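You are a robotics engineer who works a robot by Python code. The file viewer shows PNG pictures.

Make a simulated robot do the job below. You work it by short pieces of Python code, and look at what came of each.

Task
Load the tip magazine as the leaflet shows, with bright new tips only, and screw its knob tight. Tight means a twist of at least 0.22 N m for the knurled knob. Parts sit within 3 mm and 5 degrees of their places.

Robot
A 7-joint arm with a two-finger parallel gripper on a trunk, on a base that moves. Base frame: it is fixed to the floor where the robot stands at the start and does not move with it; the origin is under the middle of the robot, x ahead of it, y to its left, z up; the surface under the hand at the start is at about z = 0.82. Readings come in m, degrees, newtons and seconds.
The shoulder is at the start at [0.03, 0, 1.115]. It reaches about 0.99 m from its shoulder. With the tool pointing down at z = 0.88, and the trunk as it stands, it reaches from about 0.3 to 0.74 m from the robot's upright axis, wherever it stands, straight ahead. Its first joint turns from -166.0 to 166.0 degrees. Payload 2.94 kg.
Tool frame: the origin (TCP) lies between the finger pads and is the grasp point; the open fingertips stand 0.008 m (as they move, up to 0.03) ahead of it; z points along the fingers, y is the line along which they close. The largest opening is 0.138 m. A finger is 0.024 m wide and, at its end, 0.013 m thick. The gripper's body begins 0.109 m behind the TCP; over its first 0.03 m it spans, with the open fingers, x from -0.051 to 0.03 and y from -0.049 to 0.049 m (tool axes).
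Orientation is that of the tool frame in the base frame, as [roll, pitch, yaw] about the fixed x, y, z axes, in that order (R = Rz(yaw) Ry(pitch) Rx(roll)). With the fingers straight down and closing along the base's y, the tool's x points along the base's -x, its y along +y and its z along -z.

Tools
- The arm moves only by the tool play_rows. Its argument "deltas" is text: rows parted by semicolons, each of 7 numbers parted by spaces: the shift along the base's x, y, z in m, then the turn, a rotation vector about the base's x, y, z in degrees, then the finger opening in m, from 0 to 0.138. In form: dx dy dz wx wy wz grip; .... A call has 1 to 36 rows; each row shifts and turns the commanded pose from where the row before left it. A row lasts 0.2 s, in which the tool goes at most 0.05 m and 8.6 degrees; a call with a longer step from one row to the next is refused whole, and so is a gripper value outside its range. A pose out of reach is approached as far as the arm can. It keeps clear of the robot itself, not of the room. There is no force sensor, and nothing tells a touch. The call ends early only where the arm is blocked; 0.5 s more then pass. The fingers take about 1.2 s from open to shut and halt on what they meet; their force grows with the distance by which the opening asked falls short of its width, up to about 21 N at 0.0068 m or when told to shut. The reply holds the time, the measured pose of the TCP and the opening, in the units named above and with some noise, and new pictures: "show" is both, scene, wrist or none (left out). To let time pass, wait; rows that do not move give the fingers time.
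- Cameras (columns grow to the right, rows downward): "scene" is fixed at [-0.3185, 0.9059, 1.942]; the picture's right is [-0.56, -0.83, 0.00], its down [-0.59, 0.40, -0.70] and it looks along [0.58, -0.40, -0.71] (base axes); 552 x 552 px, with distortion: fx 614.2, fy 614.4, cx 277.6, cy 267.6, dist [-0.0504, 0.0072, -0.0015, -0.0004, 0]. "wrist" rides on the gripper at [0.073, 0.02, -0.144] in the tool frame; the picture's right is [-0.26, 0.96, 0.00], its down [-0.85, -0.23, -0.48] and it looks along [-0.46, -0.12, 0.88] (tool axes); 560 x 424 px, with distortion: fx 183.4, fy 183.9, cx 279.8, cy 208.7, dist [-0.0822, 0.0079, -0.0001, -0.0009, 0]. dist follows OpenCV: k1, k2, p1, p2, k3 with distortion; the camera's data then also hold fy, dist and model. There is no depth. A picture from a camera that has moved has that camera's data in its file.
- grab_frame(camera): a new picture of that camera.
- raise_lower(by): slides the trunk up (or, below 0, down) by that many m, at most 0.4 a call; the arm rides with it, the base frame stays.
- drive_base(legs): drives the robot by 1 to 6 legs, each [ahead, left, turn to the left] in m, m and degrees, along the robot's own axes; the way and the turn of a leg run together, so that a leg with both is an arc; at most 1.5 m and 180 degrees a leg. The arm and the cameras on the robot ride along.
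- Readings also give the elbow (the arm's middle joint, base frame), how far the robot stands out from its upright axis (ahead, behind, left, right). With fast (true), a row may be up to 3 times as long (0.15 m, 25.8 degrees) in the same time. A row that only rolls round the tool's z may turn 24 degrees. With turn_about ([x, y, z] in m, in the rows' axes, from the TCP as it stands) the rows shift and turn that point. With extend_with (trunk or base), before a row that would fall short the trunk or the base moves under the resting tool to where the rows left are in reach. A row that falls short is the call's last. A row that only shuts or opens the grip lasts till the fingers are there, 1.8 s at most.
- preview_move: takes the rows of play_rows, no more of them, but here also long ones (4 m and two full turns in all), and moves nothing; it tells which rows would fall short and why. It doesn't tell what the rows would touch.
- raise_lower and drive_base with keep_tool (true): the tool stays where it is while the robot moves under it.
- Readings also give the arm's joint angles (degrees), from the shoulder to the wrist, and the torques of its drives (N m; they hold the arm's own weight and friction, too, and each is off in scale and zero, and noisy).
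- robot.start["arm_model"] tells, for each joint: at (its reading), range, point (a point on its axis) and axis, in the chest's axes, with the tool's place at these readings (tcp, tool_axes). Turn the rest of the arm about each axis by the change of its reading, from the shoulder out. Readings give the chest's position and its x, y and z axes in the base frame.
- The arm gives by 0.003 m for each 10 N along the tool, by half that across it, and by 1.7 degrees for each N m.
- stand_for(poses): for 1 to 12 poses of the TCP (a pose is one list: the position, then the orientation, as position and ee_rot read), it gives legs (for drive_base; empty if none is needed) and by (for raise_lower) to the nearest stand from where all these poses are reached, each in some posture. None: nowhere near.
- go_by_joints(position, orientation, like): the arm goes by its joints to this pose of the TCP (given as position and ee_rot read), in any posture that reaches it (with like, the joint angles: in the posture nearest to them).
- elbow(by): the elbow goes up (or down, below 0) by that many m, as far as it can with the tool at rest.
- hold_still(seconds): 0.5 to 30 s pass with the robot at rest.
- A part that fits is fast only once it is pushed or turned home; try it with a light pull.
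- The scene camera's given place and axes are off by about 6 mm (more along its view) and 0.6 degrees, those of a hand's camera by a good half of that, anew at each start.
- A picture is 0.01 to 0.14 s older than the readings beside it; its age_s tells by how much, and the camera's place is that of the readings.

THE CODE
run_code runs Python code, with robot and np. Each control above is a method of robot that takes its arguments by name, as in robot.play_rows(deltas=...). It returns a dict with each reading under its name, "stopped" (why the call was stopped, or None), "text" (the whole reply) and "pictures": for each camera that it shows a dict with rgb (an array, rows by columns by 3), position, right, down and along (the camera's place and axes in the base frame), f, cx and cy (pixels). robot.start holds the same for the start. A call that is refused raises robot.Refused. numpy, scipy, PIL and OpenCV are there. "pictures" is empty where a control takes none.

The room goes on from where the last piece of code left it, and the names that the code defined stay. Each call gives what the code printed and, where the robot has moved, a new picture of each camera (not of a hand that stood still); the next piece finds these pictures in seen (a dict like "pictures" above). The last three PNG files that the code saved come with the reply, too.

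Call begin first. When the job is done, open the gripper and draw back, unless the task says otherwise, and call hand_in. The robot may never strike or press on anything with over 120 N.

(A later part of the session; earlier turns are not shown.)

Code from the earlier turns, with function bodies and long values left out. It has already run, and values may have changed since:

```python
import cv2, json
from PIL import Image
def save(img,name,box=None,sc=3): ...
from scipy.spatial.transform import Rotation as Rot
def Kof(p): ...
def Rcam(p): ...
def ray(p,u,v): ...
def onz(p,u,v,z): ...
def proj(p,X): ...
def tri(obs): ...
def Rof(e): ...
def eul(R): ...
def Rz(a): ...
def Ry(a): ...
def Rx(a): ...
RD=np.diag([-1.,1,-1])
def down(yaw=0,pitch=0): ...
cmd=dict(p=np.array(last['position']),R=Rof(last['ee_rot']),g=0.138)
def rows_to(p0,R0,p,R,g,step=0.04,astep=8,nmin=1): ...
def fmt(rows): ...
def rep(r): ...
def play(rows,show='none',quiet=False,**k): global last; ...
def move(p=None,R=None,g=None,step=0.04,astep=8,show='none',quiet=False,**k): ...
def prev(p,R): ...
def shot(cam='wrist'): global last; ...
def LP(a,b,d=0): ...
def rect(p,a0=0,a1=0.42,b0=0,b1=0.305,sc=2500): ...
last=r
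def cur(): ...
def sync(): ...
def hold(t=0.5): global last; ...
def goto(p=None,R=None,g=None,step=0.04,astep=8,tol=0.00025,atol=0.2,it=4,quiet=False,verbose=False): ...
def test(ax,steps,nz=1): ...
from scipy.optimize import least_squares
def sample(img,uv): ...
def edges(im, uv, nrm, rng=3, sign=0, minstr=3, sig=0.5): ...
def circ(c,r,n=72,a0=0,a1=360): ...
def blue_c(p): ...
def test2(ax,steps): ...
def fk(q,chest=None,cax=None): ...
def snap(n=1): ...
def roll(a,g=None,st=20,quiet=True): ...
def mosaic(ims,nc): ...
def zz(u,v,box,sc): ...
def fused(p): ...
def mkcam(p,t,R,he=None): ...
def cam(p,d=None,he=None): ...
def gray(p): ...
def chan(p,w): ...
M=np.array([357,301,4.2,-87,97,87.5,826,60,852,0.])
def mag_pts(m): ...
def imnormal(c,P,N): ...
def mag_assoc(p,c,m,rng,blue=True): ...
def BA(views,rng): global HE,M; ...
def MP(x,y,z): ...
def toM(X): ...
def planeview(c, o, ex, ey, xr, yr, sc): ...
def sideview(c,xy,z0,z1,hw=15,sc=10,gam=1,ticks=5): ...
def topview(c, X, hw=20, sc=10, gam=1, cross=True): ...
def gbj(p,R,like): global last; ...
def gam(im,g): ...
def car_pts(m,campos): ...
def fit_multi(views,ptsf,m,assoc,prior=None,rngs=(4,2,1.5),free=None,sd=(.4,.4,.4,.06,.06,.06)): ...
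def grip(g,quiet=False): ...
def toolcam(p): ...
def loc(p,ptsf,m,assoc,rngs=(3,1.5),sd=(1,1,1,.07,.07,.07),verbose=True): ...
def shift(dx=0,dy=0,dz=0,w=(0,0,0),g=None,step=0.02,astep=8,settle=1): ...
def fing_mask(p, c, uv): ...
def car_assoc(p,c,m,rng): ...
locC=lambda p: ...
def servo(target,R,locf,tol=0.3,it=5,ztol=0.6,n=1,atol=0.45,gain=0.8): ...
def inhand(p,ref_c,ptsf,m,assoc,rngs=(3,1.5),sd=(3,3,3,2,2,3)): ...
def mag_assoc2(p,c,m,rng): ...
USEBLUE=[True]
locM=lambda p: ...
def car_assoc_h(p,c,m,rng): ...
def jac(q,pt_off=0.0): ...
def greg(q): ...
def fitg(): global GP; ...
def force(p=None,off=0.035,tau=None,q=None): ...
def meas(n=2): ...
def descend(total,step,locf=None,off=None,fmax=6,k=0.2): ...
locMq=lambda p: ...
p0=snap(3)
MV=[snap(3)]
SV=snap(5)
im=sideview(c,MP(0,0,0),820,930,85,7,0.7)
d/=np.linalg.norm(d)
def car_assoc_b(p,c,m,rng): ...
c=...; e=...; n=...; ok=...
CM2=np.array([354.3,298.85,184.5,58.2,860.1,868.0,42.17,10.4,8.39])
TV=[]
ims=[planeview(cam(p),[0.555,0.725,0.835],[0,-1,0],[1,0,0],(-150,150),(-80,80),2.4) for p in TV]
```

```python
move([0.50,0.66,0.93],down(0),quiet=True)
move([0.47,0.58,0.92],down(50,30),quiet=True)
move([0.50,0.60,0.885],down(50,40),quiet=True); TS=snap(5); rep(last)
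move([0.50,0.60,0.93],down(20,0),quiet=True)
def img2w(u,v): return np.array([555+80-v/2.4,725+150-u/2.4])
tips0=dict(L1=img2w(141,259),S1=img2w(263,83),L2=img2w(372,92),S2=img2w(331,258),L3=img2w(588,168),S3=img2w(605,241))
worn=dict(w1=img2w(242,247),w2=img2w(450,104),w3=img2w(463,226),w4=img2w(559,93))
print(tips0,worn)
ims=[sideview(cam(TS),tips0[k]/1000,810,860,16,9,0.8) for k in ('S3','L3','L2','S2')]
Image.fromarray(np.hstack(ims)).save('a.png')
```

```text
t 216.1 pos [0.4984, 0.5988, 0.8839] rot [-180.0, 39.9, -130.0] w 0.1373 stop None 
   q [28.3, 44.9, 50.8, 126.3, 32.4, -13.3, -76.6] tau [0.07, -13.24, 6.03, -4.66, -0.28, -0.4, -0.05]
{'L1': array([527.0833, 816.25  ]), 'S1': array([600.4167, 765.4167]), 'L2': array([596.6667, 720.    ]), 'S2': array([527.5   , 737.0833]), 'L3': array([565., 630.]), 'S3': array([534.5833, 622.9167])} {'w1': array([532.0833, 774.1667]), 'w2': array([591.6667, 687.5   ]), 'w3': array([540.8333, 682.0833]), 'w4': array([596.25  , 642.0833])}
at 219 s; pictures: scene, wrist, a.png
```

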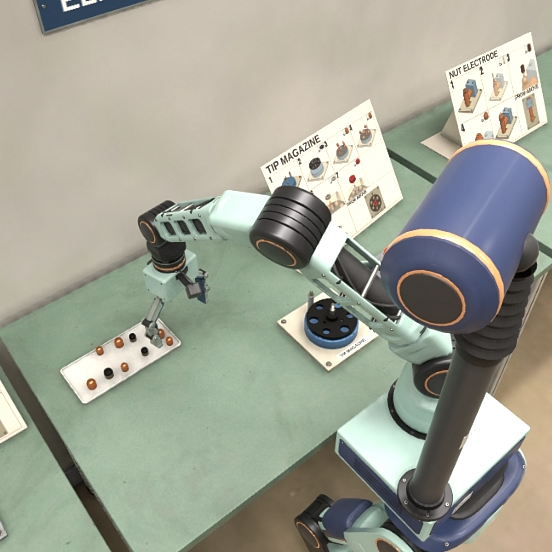

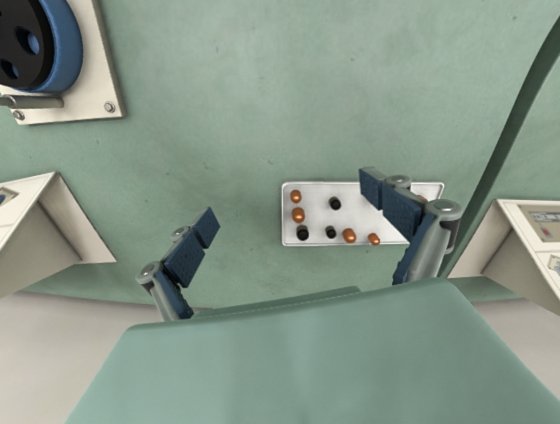

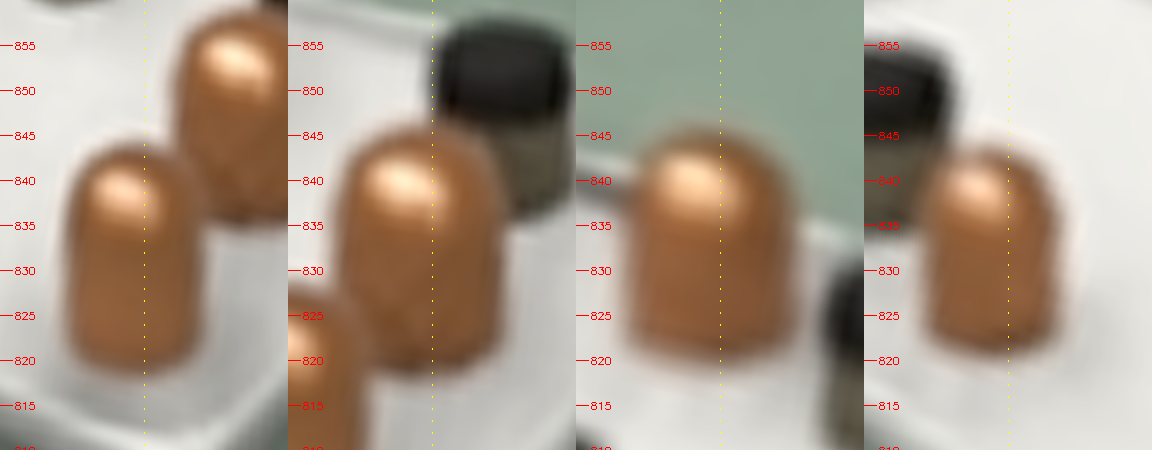

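```python
NA=24
ANG=np.linspace(0,2*np.pi,NA,endpoint=False)
def tip_outline(x,y,zb,r,h1,cp,hd=None):
    # silhouette points (mm) of cylinder+dome seen from cp (m); returns points and 3D outward directions
    hd=r if hd is None else hd
    c0=np.array([x,y,zb+h1]);v=c0-cp*1000;D=np.linalg.norm(v);v/=D
    a=np.cross(v,[0,0,1.]);a/=np.linalg.norm(a)+1e-12;b=np.cross(a,v)
    n=np.cos(ANG+.13)[:,None]*a+np.sin(ANG+.13)[:,None]*b
    N=n-v*(r/D);N/=np.linalg.norm(N,axis=1)[:,None]
    up=N[:,2]>=0;P=np.zeros((NA,3))
    S=np.array([r,r,hd]);q=N*S;q/=np.linalg.norm(q,axis=1)[:,None];P[up]=(c0+q*S)[up]
    hxy=N.copy();hxy[:,2]=0;hxy/=np.linalg.norm(hxy,axis=1)[:,None]
    P[~up]=(np.array([x,y,zb])+r*hxy)[~up]
    return P,n
TN=['L1','L2','L3','S1','S2','S3']
TM=np.r_[np.concatenate([tips0[k] for k in TN]),823,10,12,10,8,12,8]
def tips_pts(m,cp):
    P=[];N=[]
    for i in range(6):
        r,h1,hd=(m[13:16] if i<3 else m[16:19]);a,b=tip_outline(m[2*i],m[2*i+1],m[12],r,h1,cp,hd);P.append(a);N.append(b)
    return np.vstack(P)/1000,np.vstack(N)
def silnormal(c,P,N):
    v=P-c['position'];v/=np.linalg.norm(v,axis=1)[:,None];T=np.cross(v,N)
    a=proj(c,P);t=proj(c,P+1e-4*T)-a;t/=np.linalg.norm(t,axis=1)[:,None]
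    n=np.stack([t[:,1],-t[:,0]],1); s=np.sign(((proj(c,P+1e-4*N)-a)*n).sum(1)); return a,n*s[:,None]
PRESENT={k:True for k in TN}
def tips_assoc(p,c,m,rng):
    P,N=tips_pts(m,c['position']);a,n=silnormal(c,P,N)
    e,ok,s=edges(chan(p,[0.15,0.5,0.35]),a,n,rng,1,12)
    ins=sample(p['rgb'],e-1.8*n);out=sample(p['rgb'],e+2*n)
    ok&=(ins[:,0]>ins[:,2]+25)&(out.min(1)>110)&(np.abs(out[:,0]-out[:,1])<14)
    ok&=np.repeat([PRESENT[k] for k in TN],NA)
    return e,n,ok&~fing_mask(p,c,a)
TM=fit_multi(TV+[TS],tips_pts,TM,tips_assoc,rngs=(3,2,1.5))
for p in TV+[TS]:print(p['d'])
```

```text
cost 116.1 n 885 m [527.0966 816.152  597.0649 720.1362 565.328  630.6391 601.327  765.5573 527.3028 738.0012 534.8533 622.9906 823.6677   9.7842  11.9754  10.3364   7.7809
  12.1723   7.6677] sd [0.1694 0.2374 0.2037 0.1679 0.182  0.184  0.2115 0.1946 0.1631 0.1732 0.169  0.1884 0.3203 0.0383 0.4151 0.6039 0.0325 0.3517 0.4842]
[-0.1939  0.3209 -0.5362 -0.0436 -0.004  -0.0081]
[-0.4611  0.4024 -0.6156  0.0519  0.0049 -0.0173]
[-0.1928  0.365   0.4126 -0.027  -0.0005 -0.0141]
[ 0.0863  0.1579 -0.4648 -0.0214  0.0043 -0.0234]
[-0.4727 -0.3571  0.4214  0.0192  0.0218  0.0565]
[ 0.3445 -0.1634  0.5156  0.0051 -0.011   0.0115]
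[ 0.8899 -0.7257  0.2672 -0.0052 -0.0151 -0.0634]
at 219 s; pictures: none, as the robot has not moved
```

```python
TR=np.array([561.,727.5,5.5,55,120,829,821.])
def tray_pts(m,cp):
    c=np.array([m[0],m[1],0]);R=Rz(m[2]);s=np.linspace(0.08,0.92,16)[:,None]
    cs=np.array([[-m[3],-m[4],m[5]],[m[3],-m[4],m[5]],[m[3],m[4],m[5]],[-m[3],m[4],m[5]]]);P=[];N=[]
    for i in range(4):
        a,b=cs[i],cs[(i+1)%4];P.append(a+s*(b-a));t=(b-a)/np.linalg.norm(b-a);N.append(np.tile([t[1],-t[0],0],(len(s),1)))
    P=np.vstack(P)@R.T+c;N=np.vstack(N)@R.T
    return P/1000,N
def tray_assoc(p,c,m,rng):
    P,N=tray_pts(m,c['position']);a,n=imnormal(c,P,N)
    e,ok,s=edges(chan(p,[.6,.1,.3]),a,n,rng,-1,12)
    out=sample(p['rgb'],e+2.5*n);ok&=(out[:,1]>out[:,0]+8)&(((c['position']-P)*N).sum(1)<0)
    return e,n,ok&~fing_mask(p,c,a)
dd=[p['d'].copy() for p in TV+[TS]]
TR=fit_multi(TV+[TS],tray_pts,TR,tray_assoc,free=[0,1,2,3,4,5])
for p,d in zip(TV+[TS],dd):p['d']=d
TP={k:TM[2*i:2*i+2].copy() for i,k in enumerate(TN)};RAD={k:(10 if k[0]=='L' else 8) for k in TN}
WR=dict(w1=11,w2=9,w3=9,w4=11)
def clearance(k,yaw,op):
    R=Rz(yaw)[:2,:2];res=[]
    obs=[(j,TP[j],RAD[j]) for j in TN if j!=k and PRESENT[j]]+[(j,worn[j],WR[j]) for j in worn]
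    for j,c,r in obs:
        v=np.abs(R.T@(c-TP[k]));dx=max(v[0]-12,0);dy=max(v[1]-(op/2+13),0);res.append((np.hypot(dx,dy)-r,j))
    cs=np.array([[sx*12,sy*(op/2+13)] for sx in(-1,1) for sy in(-1,1)])@R.T+TP[k]
    v=np.abs((cs-TR[:2])@Rz(TR[2])[:2,:2]);rim=min((TR[3]-3-v[:,0]).min(),(TR[4]-3-v[:,1]).min())
    return min(res),rim
for k in TN:
    print(k,[(y,round(clearance(k,y,2*RAD[k]+8)[0][0]),round(clearance(k,y,2*RAD[k]+8)[1])) for y in range(-80,101,15)])
```

```text
cost 36.4 n 351 m [562.0218 730.882    5.6562  57.3718 124.8912 827.6741 821.    ] sd [0.1919 0.1818 0.0384 0.1193 0.2518 0.4094]
L1 [(-80, 19, 0), (-65, 17, -1), (-50, 12, -1), (-35, 6, 1), (-20, 2, 4), (-5, 3, 5), (10, 4, 6), (25, 2, 4), (40, 3, 3), (55, 9, 0), (70, 15, -2), (85, 18, -1), (100, 19, 0)]
L2 [(-80, 10, -7), (-65, 6, -9), (-50, 1, -9), (-35, -5, -6), (-20, -3, -2), (-5, -3, 4), (10, -5, 7), (25, -2, 0), (40, 4, -5), (55, 9, -8), (70, 12, -9), (85, 12, -8), (100, 10, -7)]
L3 [(-80, -6, 8), (-65, -5, 2), (-50, -7, -3), (-35, -4, -6), (-20, 2, -8), (-5, 7, -7), (10, 9, -6), (25, 10, -8), (40, 8, -7), (55, 4, -5), (70, -2, -1), (85, -7, 5), (100, -6, 8)]
S1 [(-80, 22, -14), (-65, 17, -16), (-50, 11, -16), (-35, 8, -14), (-20, 9, -10), (-5, 11, -5), (10, 9, -2), (25, 8, -8), (40, 12, -12), (55, 18, -15), (70, 22, -16), (85, 24, -15), (100, 22, -14)]
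S2 [(-80, 12, -5), (-65, 8, -7), (-50, 2, -7), (-35, -2, -5), (-20, 0, -1), (-5, 0, 4), (10, -1, 7), (25, -1, 1), (40, 4, -3), (55, 9, -6), (70, 13, -7), (85, 13, -6), (100, 12, -5)]
S3 [(-80, -4, -9), (-65, -4, -11), (-50, -6, -11), (-35, -1, -10), (-20, 4, -11), (-5, 8, -10), (10, 9, -9), (25, 9, -10), (40, 6, -10), (55, 2, -10), (70, -4, -11), (85, -5, -10), (100, -4, -9)]
at 219 s; pictures: none, as the robot has not moved
```

```python
def tt_pts(m,cp):
    a,b=tips_pts(TM,cp);c,d=tray_pts(TR,cp);return np.vstack([a,c]),np.vstack([b,d])
def tt_assoc(p,c,m,rng):
    A=tips_assoc(p,c,TM,rng);B=tray_assoc(p,c,TR,rng);return tuple(np.concatenate([a,b]) for a,b in zip(A,B))
locT=lambda p:loc(p,tt_pts,None,tt_assoc,verbose=False)
def view(p,name,box=(215,120,355,250),sc=6,g=0.75): save(gam(p['rgb'],g),name,box,sc)
def approach_tip(k,yaw):
    op=(2*RAD[k]+10)/1000;sync()
    move(np.r_[cmd['p'][:2],max(cmd['p'][2],0.93)],quiet=True)
    move(np.r_[TP[k]/1000,0.93],down(yaw),g=op,quiet=True)
    move(np.r_[TP[k]/1000,0.888],down(yaw),step=0.015,quiet=True)
    p,c=servo(np.r_[TP[k],884],down(yaw),locT,tol=0.7,ztol=2,it=3)
    shift(dz=862-c['T'][2]*1000,step=0.007)
    p,c=servo(np.r_[TP[k],859.8],down(yaw),locT,tol=0.5,ztol=0.5,it=4)
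    print('F',force(p));return p,c
p,c=approach_tip('L3',18); view(p,'a.png')
```

```text
err [-0.65 -0.82 -3.12] [-0.21 -0.11  0.07]
   err [-0.15  0.03 -0.79] [-0.23 -0.12  0.08]
   err [ 0.91  1.12 -2.39] [-0.24 -0.09  0.09]
   err [ 0.38  0.3  -0.47] [-0.24 -0.11  0.1 ]
F [-0.0336 -0.0496 -0.174   0.0032  0.     -0.003 ]
at 226 s; pictures: scene, wrist, a.png
```

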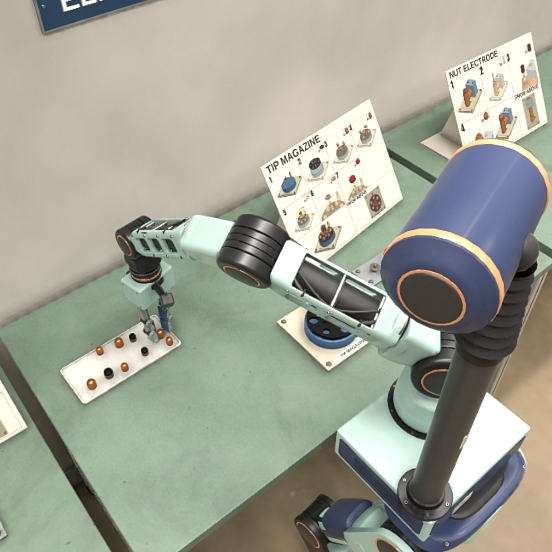

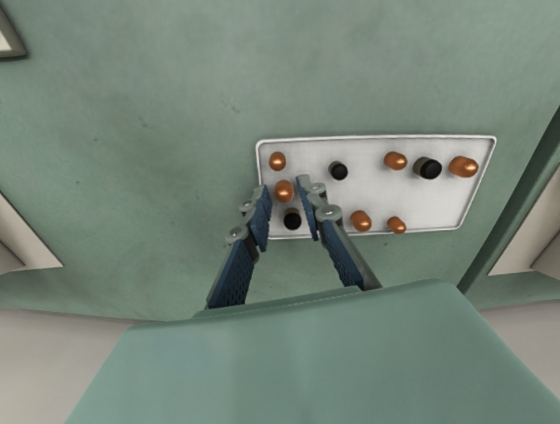

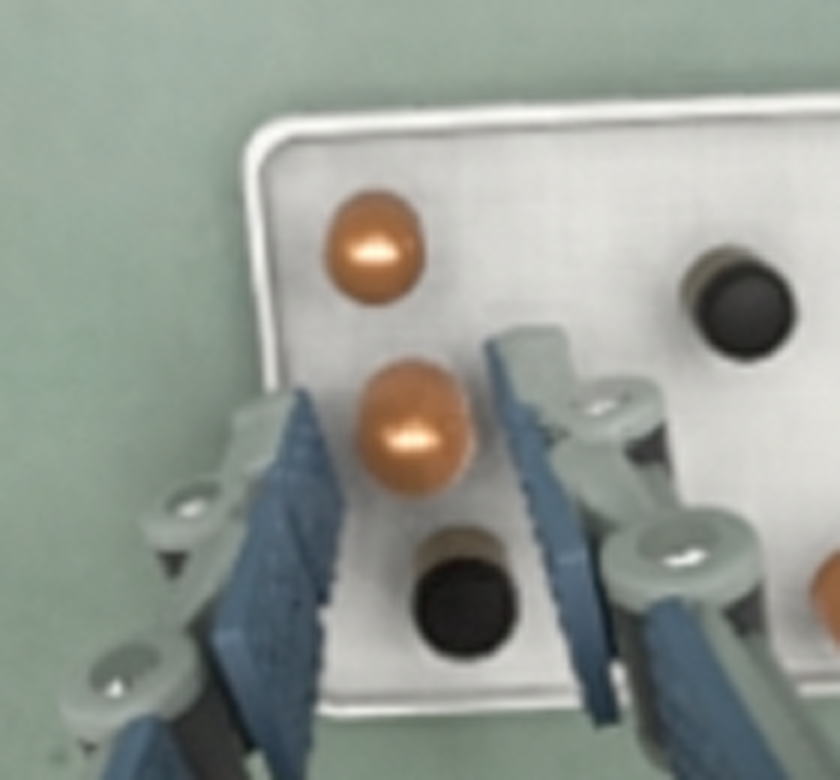

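```python
def tip_inhand(p,k,zb,x0=(0,0)):
    # camera in a level frame that rides with the tool; tip bottom at -zb
    c=mkcam(p,np.zeros(3),RD);r,h1,hd=(TM[13:16] if k[0]=='L' else TM[16:19]);x=np.array(x0,float)
    for rng in (2.5,1.5):
        P,N=tip_outline(x[0],x[1],-zb,r,h1,c['position'],hd);a,n=silnormal(c,P/1000,N)
        e,ok,s=edges(chan(p,[0.15,0.5,0.35]),a,n,rng,1,7)
        ins=sample(p['rgb'],e-1.8*n);out=sample(p['rgb'],e+1.8*n)
        ok&=(ins[:,0]>ins[:,2]+20)&(out[:,0]>75)&(np.abs(out[:,0]-out[:,2])<25)&(np.abs(N[:,1])<0.8)
        f=lambda x:((proj(c,tip_outline(x[0],x[1],-zb,r,h1,c['position'],hd)[0][ok]/1000)-e[ok])*n[ok]).sum(1)
        o=least_squares(f,x,loss='soft_l1',f_scale=0.3);x=o.x
    off=np.array([-x[0],x[1],zb]);print('tip in tool',off,'n',ok.sum(),'res',np.round(o.fun,2));return off
def grab_tip(k):
    grip(2*RAD[k]/1000-0.008);p=snap(2);PRESENT[k]=False;c=locT(p);zb=c['T'][2]*1000-TM[12]
    print('F',force(p),'expected in tool',c['R'].T@(np.r_[TP[k],TM[12]]-c['T']*1000))
    o1=tip_inhand(p,k,zb)
    shift(dz=8,step=0.004);shift(dz=22,step=0.011);p2=snap(3);o2=tip_inhand(p2,k,zb);print('w',p2['w'])
    return p2,o2
p,offT=grab_tip('L3'); view(p,'a.png')
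```

```text
grip 0.012 -> 0.0197 [0.5657, 0.6293, 0.8616] [0.26, -22.12, -2.82, -7.21, -0.03, -0.11, -0.05]
F [ 0.0333 -0.0581 -0.3976 -0.0011 -0.0005 -0.0106] expected in tool [-0.4675 -0.0232 36.4757]
tip in tool [-0.1502 -0.1174 36.4757] n 12 res [ 0.08  0.7   0.5   0.29  0.76  0.82  0.14 -0.03  0.17  0.28  0.34  0.54]
tip in tool [-0.4378  0.1776 36.4757] n 9 res [ 0.11  0.3   0.39  0.08 -0.05 -0.02  0.04  0.02  0.1 ]
w 0.0197
at 230 s; pictures: scene, wrist, a.png
```

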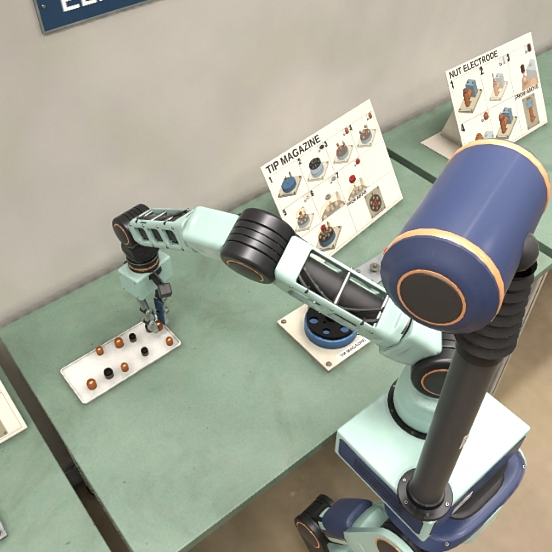

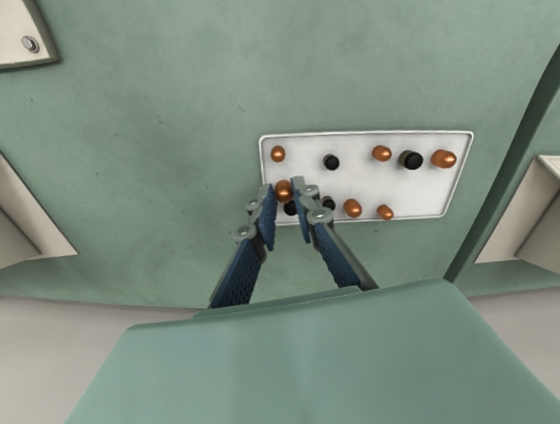

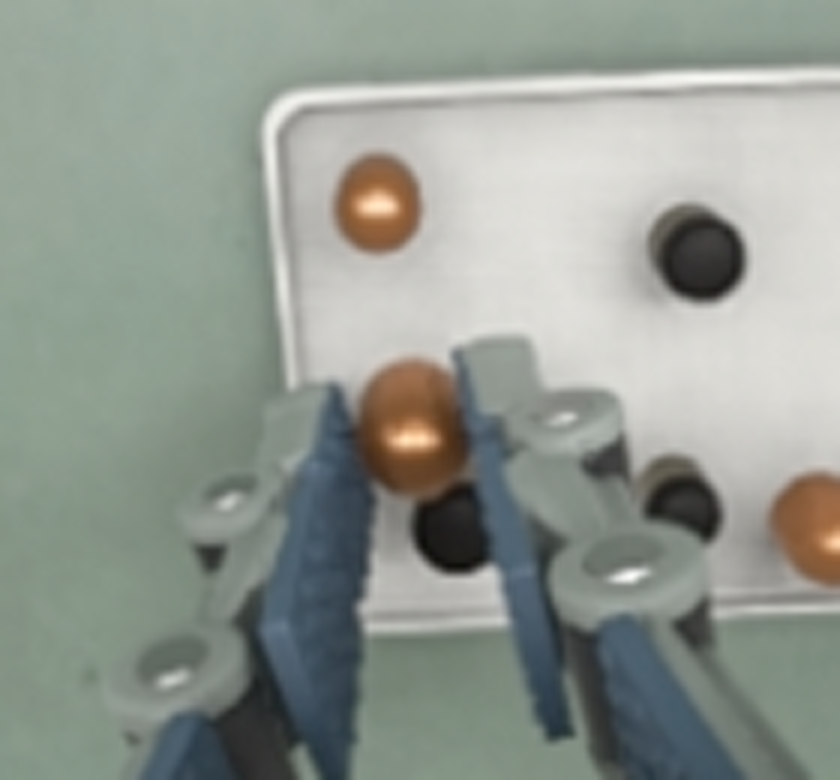

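```python
FILLED=[False]*6; CURP=[None]
def mc_pts(m,cp):
    a,b=mag_pts(M);c,d=car_pts(CM2,cp);return np.vstack([a,c]),np.vstack([b,d])
def mc_assoc(p,c,m,rng):
    A=mag_assoc2(p,c,M,rng);e,n,ok=car_assoc_b(p,c,CM2,rng)
    out=sample(p['rgb'],e+1.5*n);ins=sample(p['rgb'],e-1.5*n);ok&=(out[:,2]>out[:,0]+20)&(ins.max(1)<70)
    for k in range(6):
        if FILLED[k] or CURP[0]==k: ok[72+24*k:96+24*k]=False
    return tuple(np.concatenate([a,b]) for a,b in zip(A,(e,n,ok)))
locMC=lambda p:loc(p,mc_pts,None,mc_assoc,verbose=False)
def pocket(k):
    a=np.radians(CM2[2]+60*k);return CM2[:2]+CM2[6]*np.array([np.cos(a),np.sin(a)])
PYAW={0:4.5,1:64.5,2:-55.5,3:4.5,4:64.5,5:-55.5}
def servo_pt(target,off,R,locf,tol=0.25,ztol=0.7,it=6,gain=0.7):
    for i in range(it+1):
        p=snap(1);c=locf(p);e=np.array(target)-(c['T']*1000+c['R']@off);w=Rot.from_matrix(R@c['R'].T).as_rotvec(degrees=True)
        print('   err',np.round(e,2),np.round(w,2))
        if np.hypot(e[0],e[1])<tol and abs(e[2])<ztol and np.linalg.norm(w)<0.6 or i==it: break
        assert np.linalg.norm(e)<15
        ge=np.where(np.abs(e)>2,1,gain)
        shift(*(e*ge),w=(w*(0.5 if np.linalg.norm(w)<1 else 0.9)) if np.linalg.norm(w)>0.6 else (0,0,0))
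    cmd['p']=c['T'].copy();cmd['R']=c['R'].copy()
    return p,c
def carry_tip(k,off):
    sync();CURP[0]=k;R=down(PYAW[k]);P=pocket(k)
    move(np.r_[cmd['p'][:2],0.93],quiet=True)
    move([0.42,0.47,0.975],R,quiet=True)
    move(np.r_[P/1000,0.975],R,quiet=True)
    move(np.r_[P/1000,0.935],R,step=0.015,quiet=True)
    p,c=servo_pt(np.r_[P,895],off,R,locMC,tol=1,ztol=4,it=3)
    shift(dz=873-(c['T'][2]*1000-off[2]),step=0.007)
    p,c=servo_pt(np.r_[P,870.5],off,R,locMC)
    rep(last);return p,c
offT=np.array([-0.4,0,36.5])
p,c=carry_tip(0,offT); view(p,'a.png')
```

```text
err [ 1.6   3.35 -2.48] [ 0.33  0.05 -0.05]
   err [ 1.16 -1.47 -0.1 ] [ 0.28  0.08 -0.06]
   err [-0.73 -1.03 -0.05] [ 0.31  0.04 -0.04]
   err [-0.59 -0.45 -0.38] [ 0.28  0.06 -0.03]
   err [-0.47 -0.63 -3.17] [ 0.32  0.02 -0.03]
   err [ 0.08  0.12 -0.03] [ 0.33 -0.   -0.07]
t 243.5 pos [0.3116, 0.2955, 0.9069] rot [-179.7, 0.0, -175.5] w 0.0197 stop None 
   q [-36.9, 13.0, -52.8, 142.1, 19.6, 31.3, -32.4] tau [0.11, -6.01, -0.49, -5.57, -0.04, -0.12, -0.08]
at 244 s; pictures: scene, wrist, a.png
```

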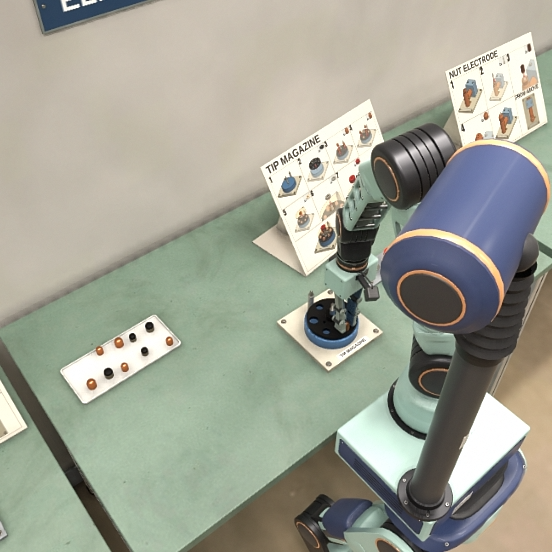

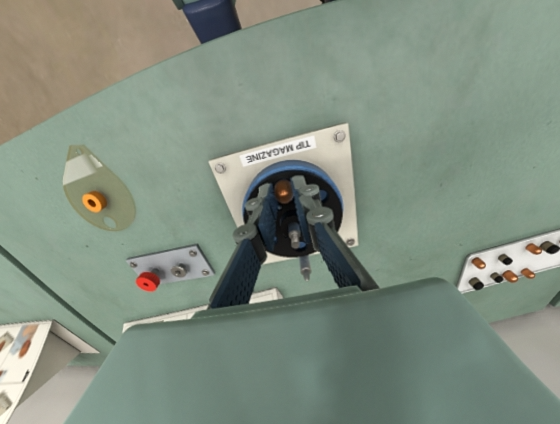

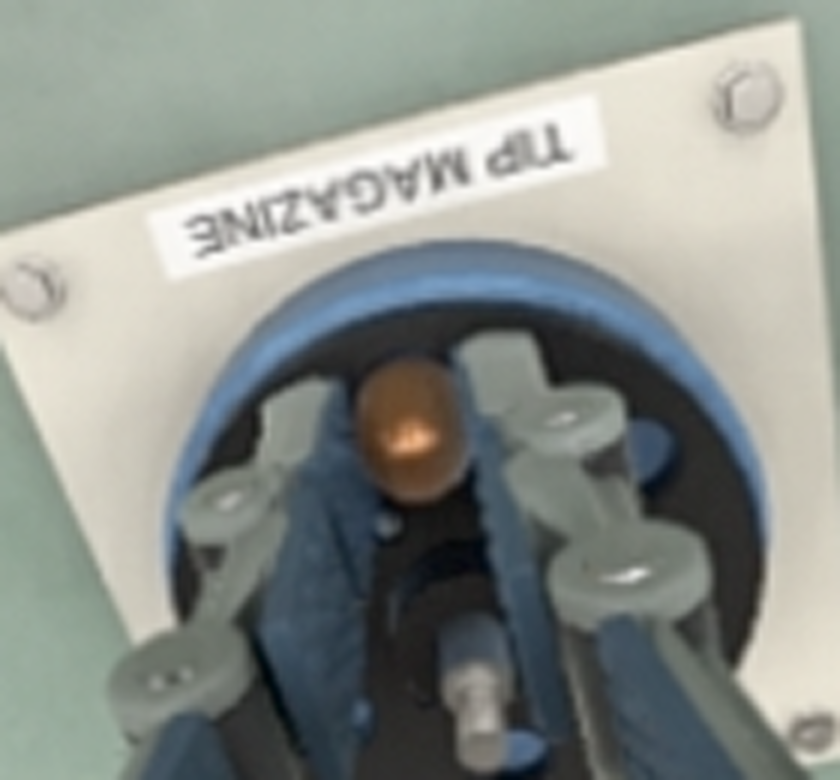

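```python
def insert(P,off,zend,locf,step=2.0,fmax=3.5,zvis=867.5,nmax=12):
    for i in range(nmax):
        p=snap(1);c=locf(p);pt=c['T']*1000+c['R']@off;F=force(p);e=np.array(P)-pt[:2]
        print('   pt',np.round(np.r_[-e,pt[2]],2),'F',np.round(F[:3],2))
        if F[2]<-fmax: print('contact');return p,c,pt,F
        if pt[2]<zend+0.45: return p,c,pt,F
        if np.hypot(*F[:2])>0.8: lat=np.clip(-0.2*F[:2],-.7,.7)
        else: lat=np.clip(0.6*e,-.7,.7)
        shift(lat[0],lat[1],-min(step,pt[2]-zend),step=0.002)
    return p,c,pt,F
p,c,pt,F=insert(pocket(0),offT,868+(offT[2]-29.7)*-1+1.0,locMC); view(p,'a.png')
```

```text
pt [ -0.06  -0.16 870.54] F [ 0.07  0.06 -1.13]
   pt [  0.04   0.73 868.24] F [ 0.17 -0.1  -1.4 ]
   pt [ -0.36  -0.13 865.42] F [ 0.03  0.01 -0.88]
   pt [ -0.24   0.17 862.97] F [-0.06 -0.14 -0.67]
   pt [ -0.24   0.15 862.98] F [ 0.03 -0.06 -1.23]
   pt [ -0.2    0.23 862.04] F [ 0.18 -0.19 -3.42]
at 250 s; pictures: scene, wrist, a.png
```

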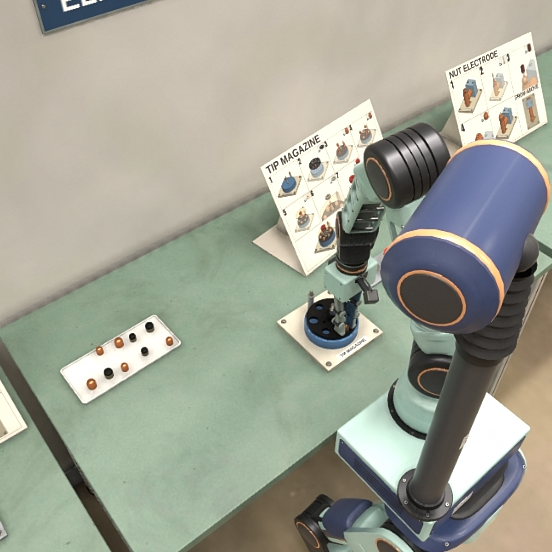

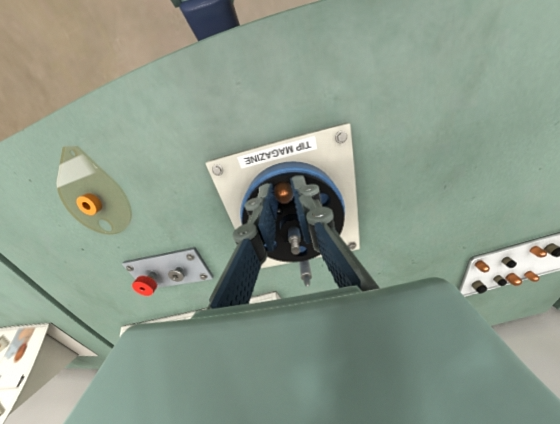

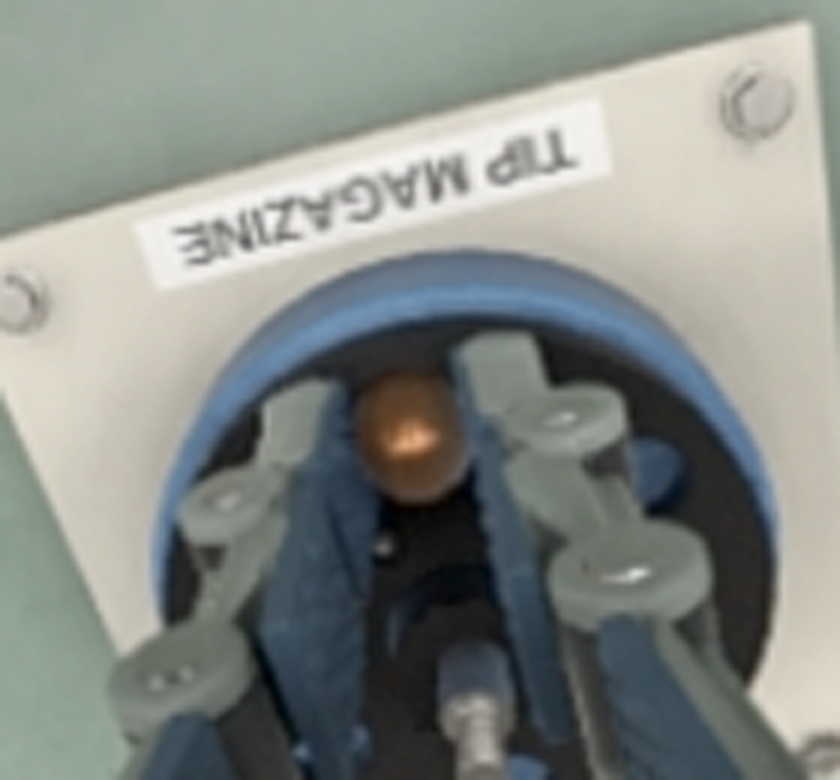

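```python
def release_tip(k,name):
    shift(dz=0.7);grip(2*RAD[name]/1000+0.007);shift(dz=12,step=0.004);shift(dz=50,step=0.02);FILLED[k]=True;CURP[0]=None
    p=snap(3);c=locMC(p);sync()
    im=topview(c,np.r_[CM2[:2],872]/1000,70,6,0.6,cross=False)
    for j in range(6):
        v=pocket(j)-CM2[:2];cv2.circle(im,(int((70-v[1])*6),int((70-v[0])*6)),2,(0,255,0),-1)
    Image.fromarray(im).save('b.png');return p
p=release_tip(0,'L3')
```

```text
grip 0.027 -> 0.0267 [0.3133, 0.2969, 0.8997] [-0.16, -6.15, -0.42, -5.21, -0.06, -0.12, -0.03]
at 254 s; pictures: scene, wrist, b.png
```

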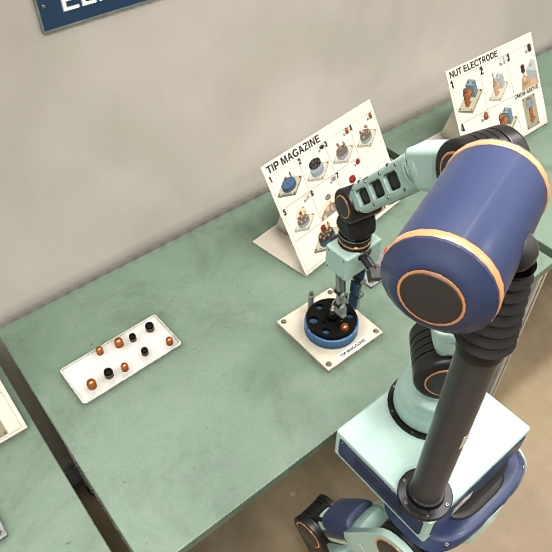

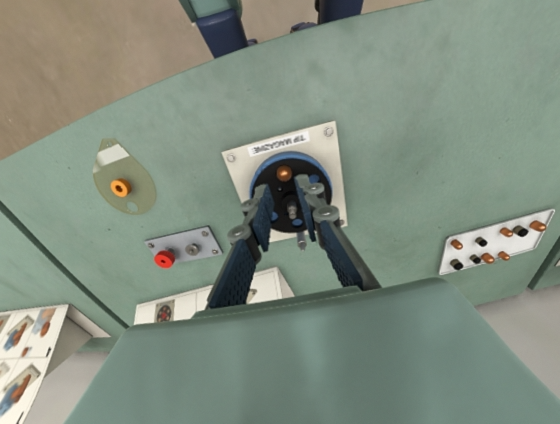

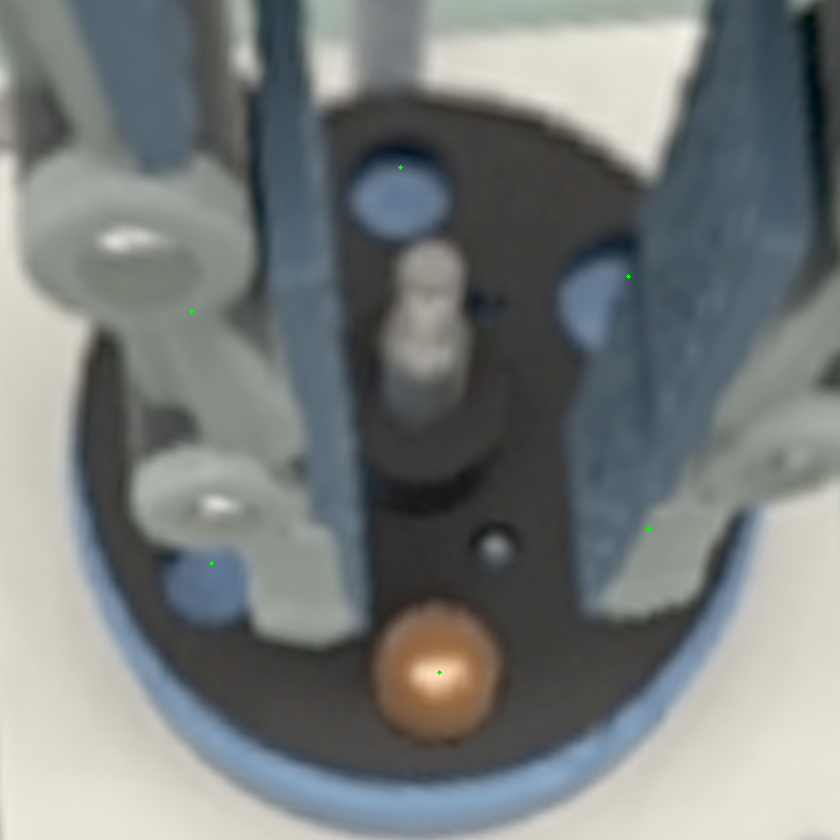

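```python
def via(yaw):
    sync();move(np.r_[cmd['p'][:2],max(0.975,cmd['p'][2])],quiet=True)
    move([0.45,0.52,0.99],down(yaw),quiet=True)
    if abs(last['joint angles'][2])>25: gbj([0.45,0.52,0.99],down(yaw),[-18,22,0,105,0,55,18-yaw])
via(40)
p,c=approach_tip('L2',75); view(p,'a.png')
```

```text
t 257.8 pos [0.4494, 0.5197, 0.9912] rot [179.8, -0.1, -140.1] w 0.0267 stop None 
   q [-21.5, 20.4, -3.6, 105.6, 1.8, 54.2, -18.5] tau [-0.11, -14.24, 0.22, -7.82, 0.04, -0.1, -0.12]
   err [-2.93  1.16 -2.96] [ 0.11 -0.06 -0.13]
   err [ 0.34 -0.05 -0.02] [ 0.15 -0.03 -0.13]
   err [ 0.97 -1.83 -2.45] [ 0.18 -0.02 -0.15]
   err [ 0.72 -0.4  -0.46] [ 0.17  0.   -0.14]
   err [ 0.75 -0.38  0.49] [ 0.12  0.01 -0.13]
   err [-0.11  0.15  0.6 ] [ 0.15 -0.02 -0.15]
   err [ 0.46  0.94 -0.41] [ 0.17 -0.03 -0.15]
F [ 0.0559 -0.0103 -0.4272  0.0075  0.0116  0.0061]
at 269 s; pictures: scene, wrist, a.png
```

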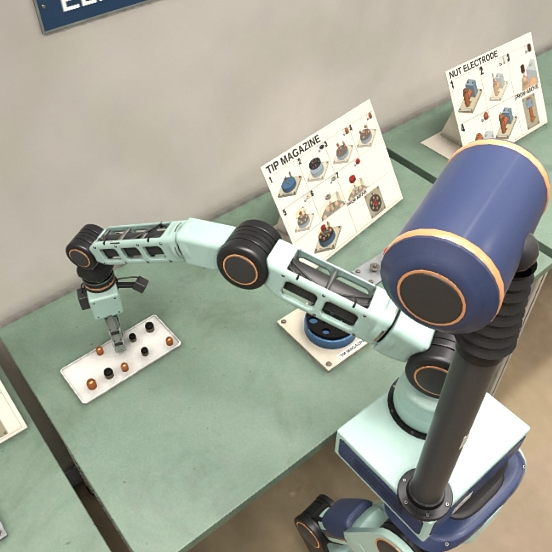

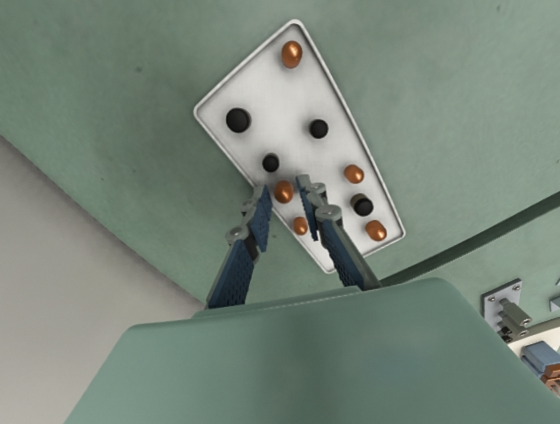

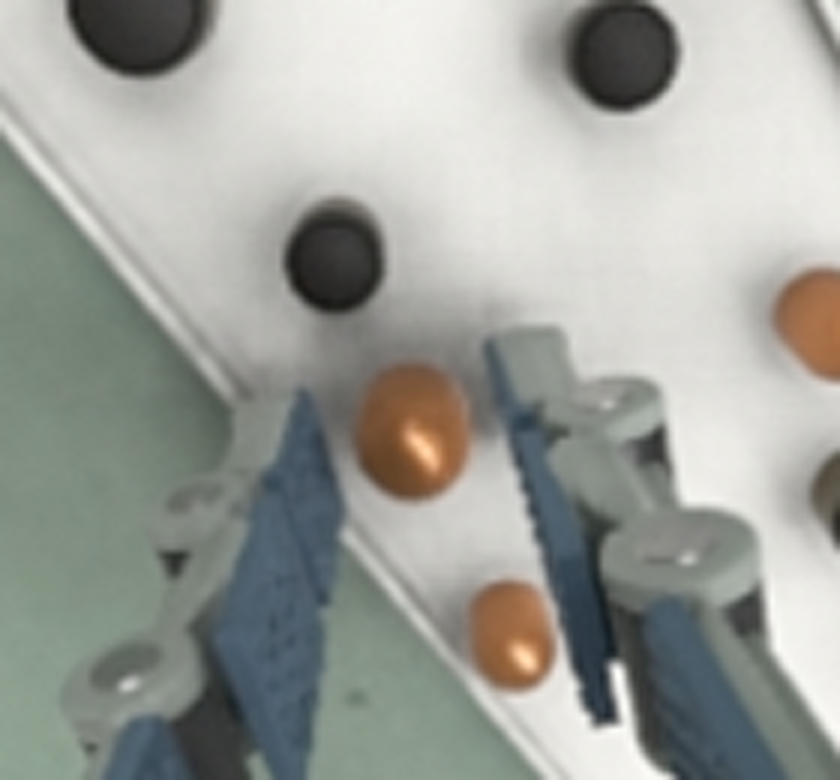

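```python
p,offT=grab_tip('L2'); view(p,'b.png')
assert 0.018<p['w']<0.021
offT[1]=0
p,c=carry_tip(4,offT); view(p,'a.png')
```

```text
grip 0.012 -> 0.0198 [0.598, 0.718, 0.8604] [0.19, -25.07, 1.32, -8.62, -0.03, -0.09, -0.1]
F [-0.0533  0.0655  0.0769 -0.0016  0.0041  0.0083] expected in tool [-1.1603 -0.1576 36.4733]
tip in tool [-1.036   0.0003 36.4757] n 14 res [ 0.49  0.08  0.12  0.11 -0.04  0.17  0.21  1.13  0.12  0.03  0.04  0.05  0.13  0.26]
tip in tool [-1.1008  0.0401 36.4757] n 14 res [ 0.47 -0.07  0.19  0.19  0.07  0.09  0.05  0.37  0.1   0.05  0.07  0.1   0.09  0.11]
w 0.0198
   err [ 1.78 -2.29 -2.82] [-0.46  0.11 -0.13]
   err [ 0.06  0.67 -0.07] [-0.47  0.09 -0.13]
   err [ 0.04  1.59 -3.69] [-0.47  0.09 -0.13]
   err [-0.6   0.75  0.36] [-0.48  0.06 -0.15]
   err [-0.58  0.75  0.38] [-0.47  0.07 -0.15]
   err [-0.62  0.76 -0.49] [-0.48  0.08 -0.14]
   err [ 0.35 -0.5  -0.36] [-0.47  0.09 -0.13]
   err [ 0.36 -0.51 -0.32] [-0.47  0.09 -0.13]
   err [ 0.36 -0.51  0.83] [-0.47  0.09 -0.12]
t 286.6 pos [0.371, 0.3373, 0.9059] rot [-180.0, 0.3, -115.4] w 0.0198 stop None 
   q [2.8, 15.1, -2.5, 132.1, 1.7, 32.8, -66.8] tau [0.25, -11.14, 0.66, -5.97, -0.04, -0.13, -0.06]
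at 287 s; pictures: scene, wrist, b.png, a.png
```

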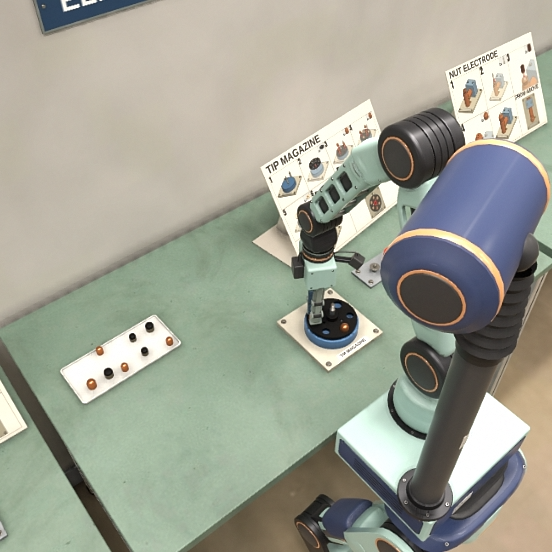

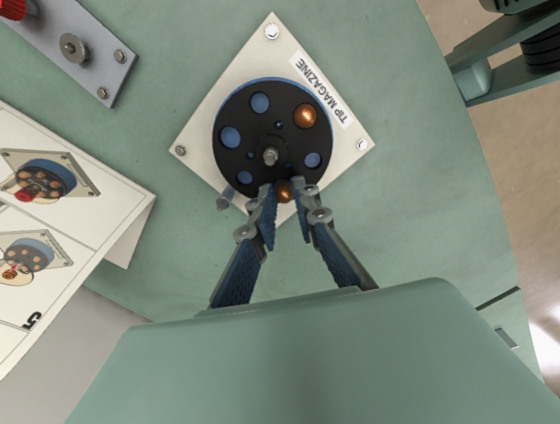

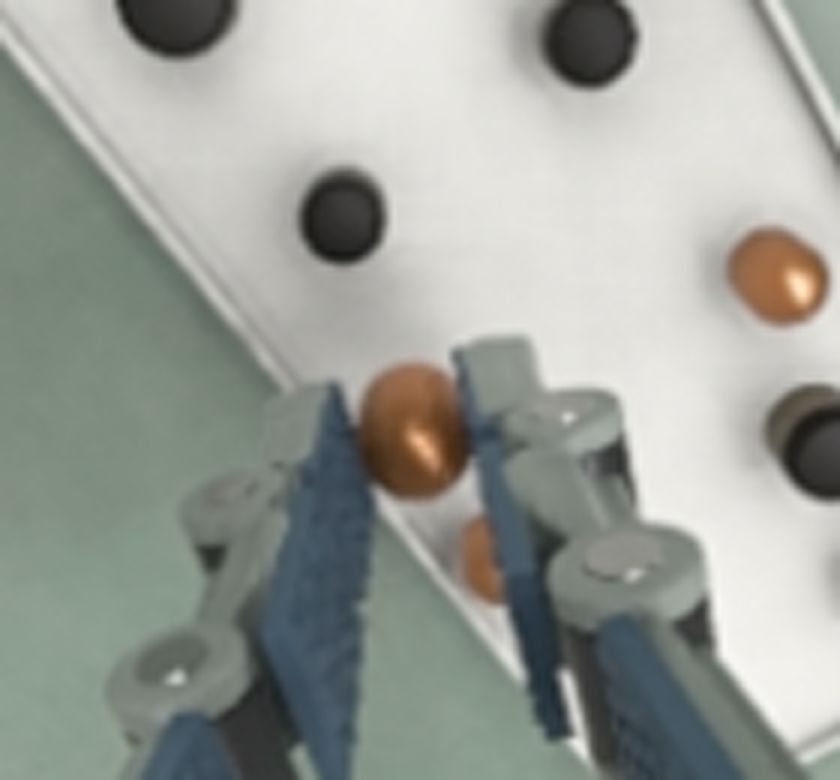

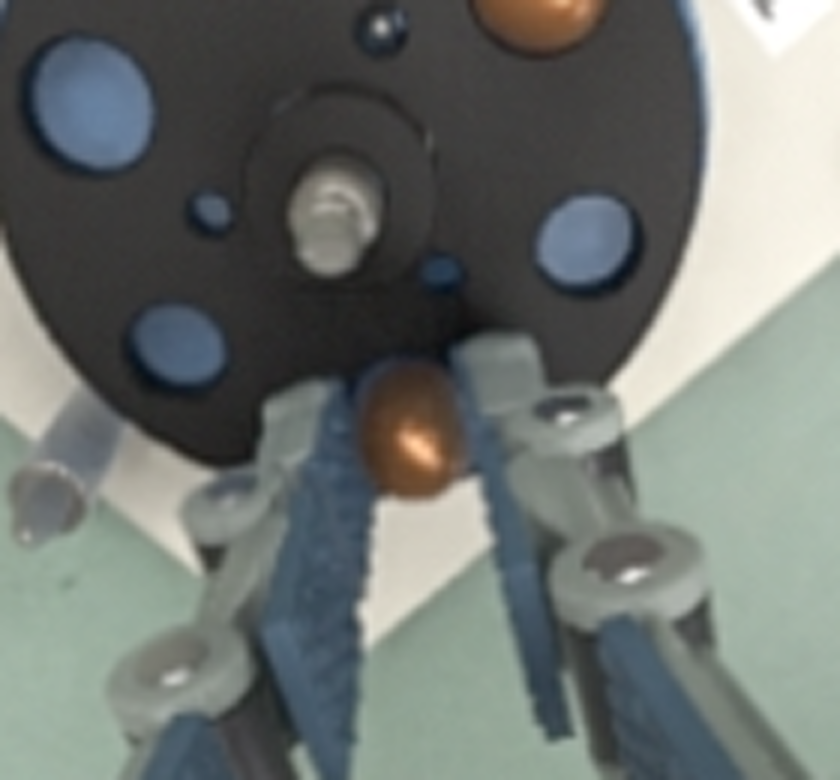

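```python
def place(k,name,off):
    zend=868-(off[2]-30.5)+0.6
    p,c,pt,F=insert(pocket(k),off,zend,locMC); view(p,'a.png')
    if pt[2]<zend+1.3 and np.hypot(*F[:2])<3: return release_tip(k,name)
    print('NOT released')
p=place(4,'L2',offT)
```

```text
pt [ -0.32   0.5  869.67] F [ 0.02  0.02 -0.49]
   pt [ -0.24   0.44 868.62] F [-0.29  0.27 -0.39]
   pt [  0.02   0.23 865.85] F [-0.05  0.02 -0.34]
   pt [ -0.29  -0.49 864.71] F [-0.08 -0.   -0.26]
   pt [  0.12   0.37 862.28] F [-0.02  0.19 -0.85]
grip 0.027 -> 0.0264 [0.3735, 0.3364, 0.8996] [0.23, -10.8, 0.61, -5.77, -0.05, -0.1, -0.07]
at 296 s; pictures: scene, wrist, a.png, b.png
```

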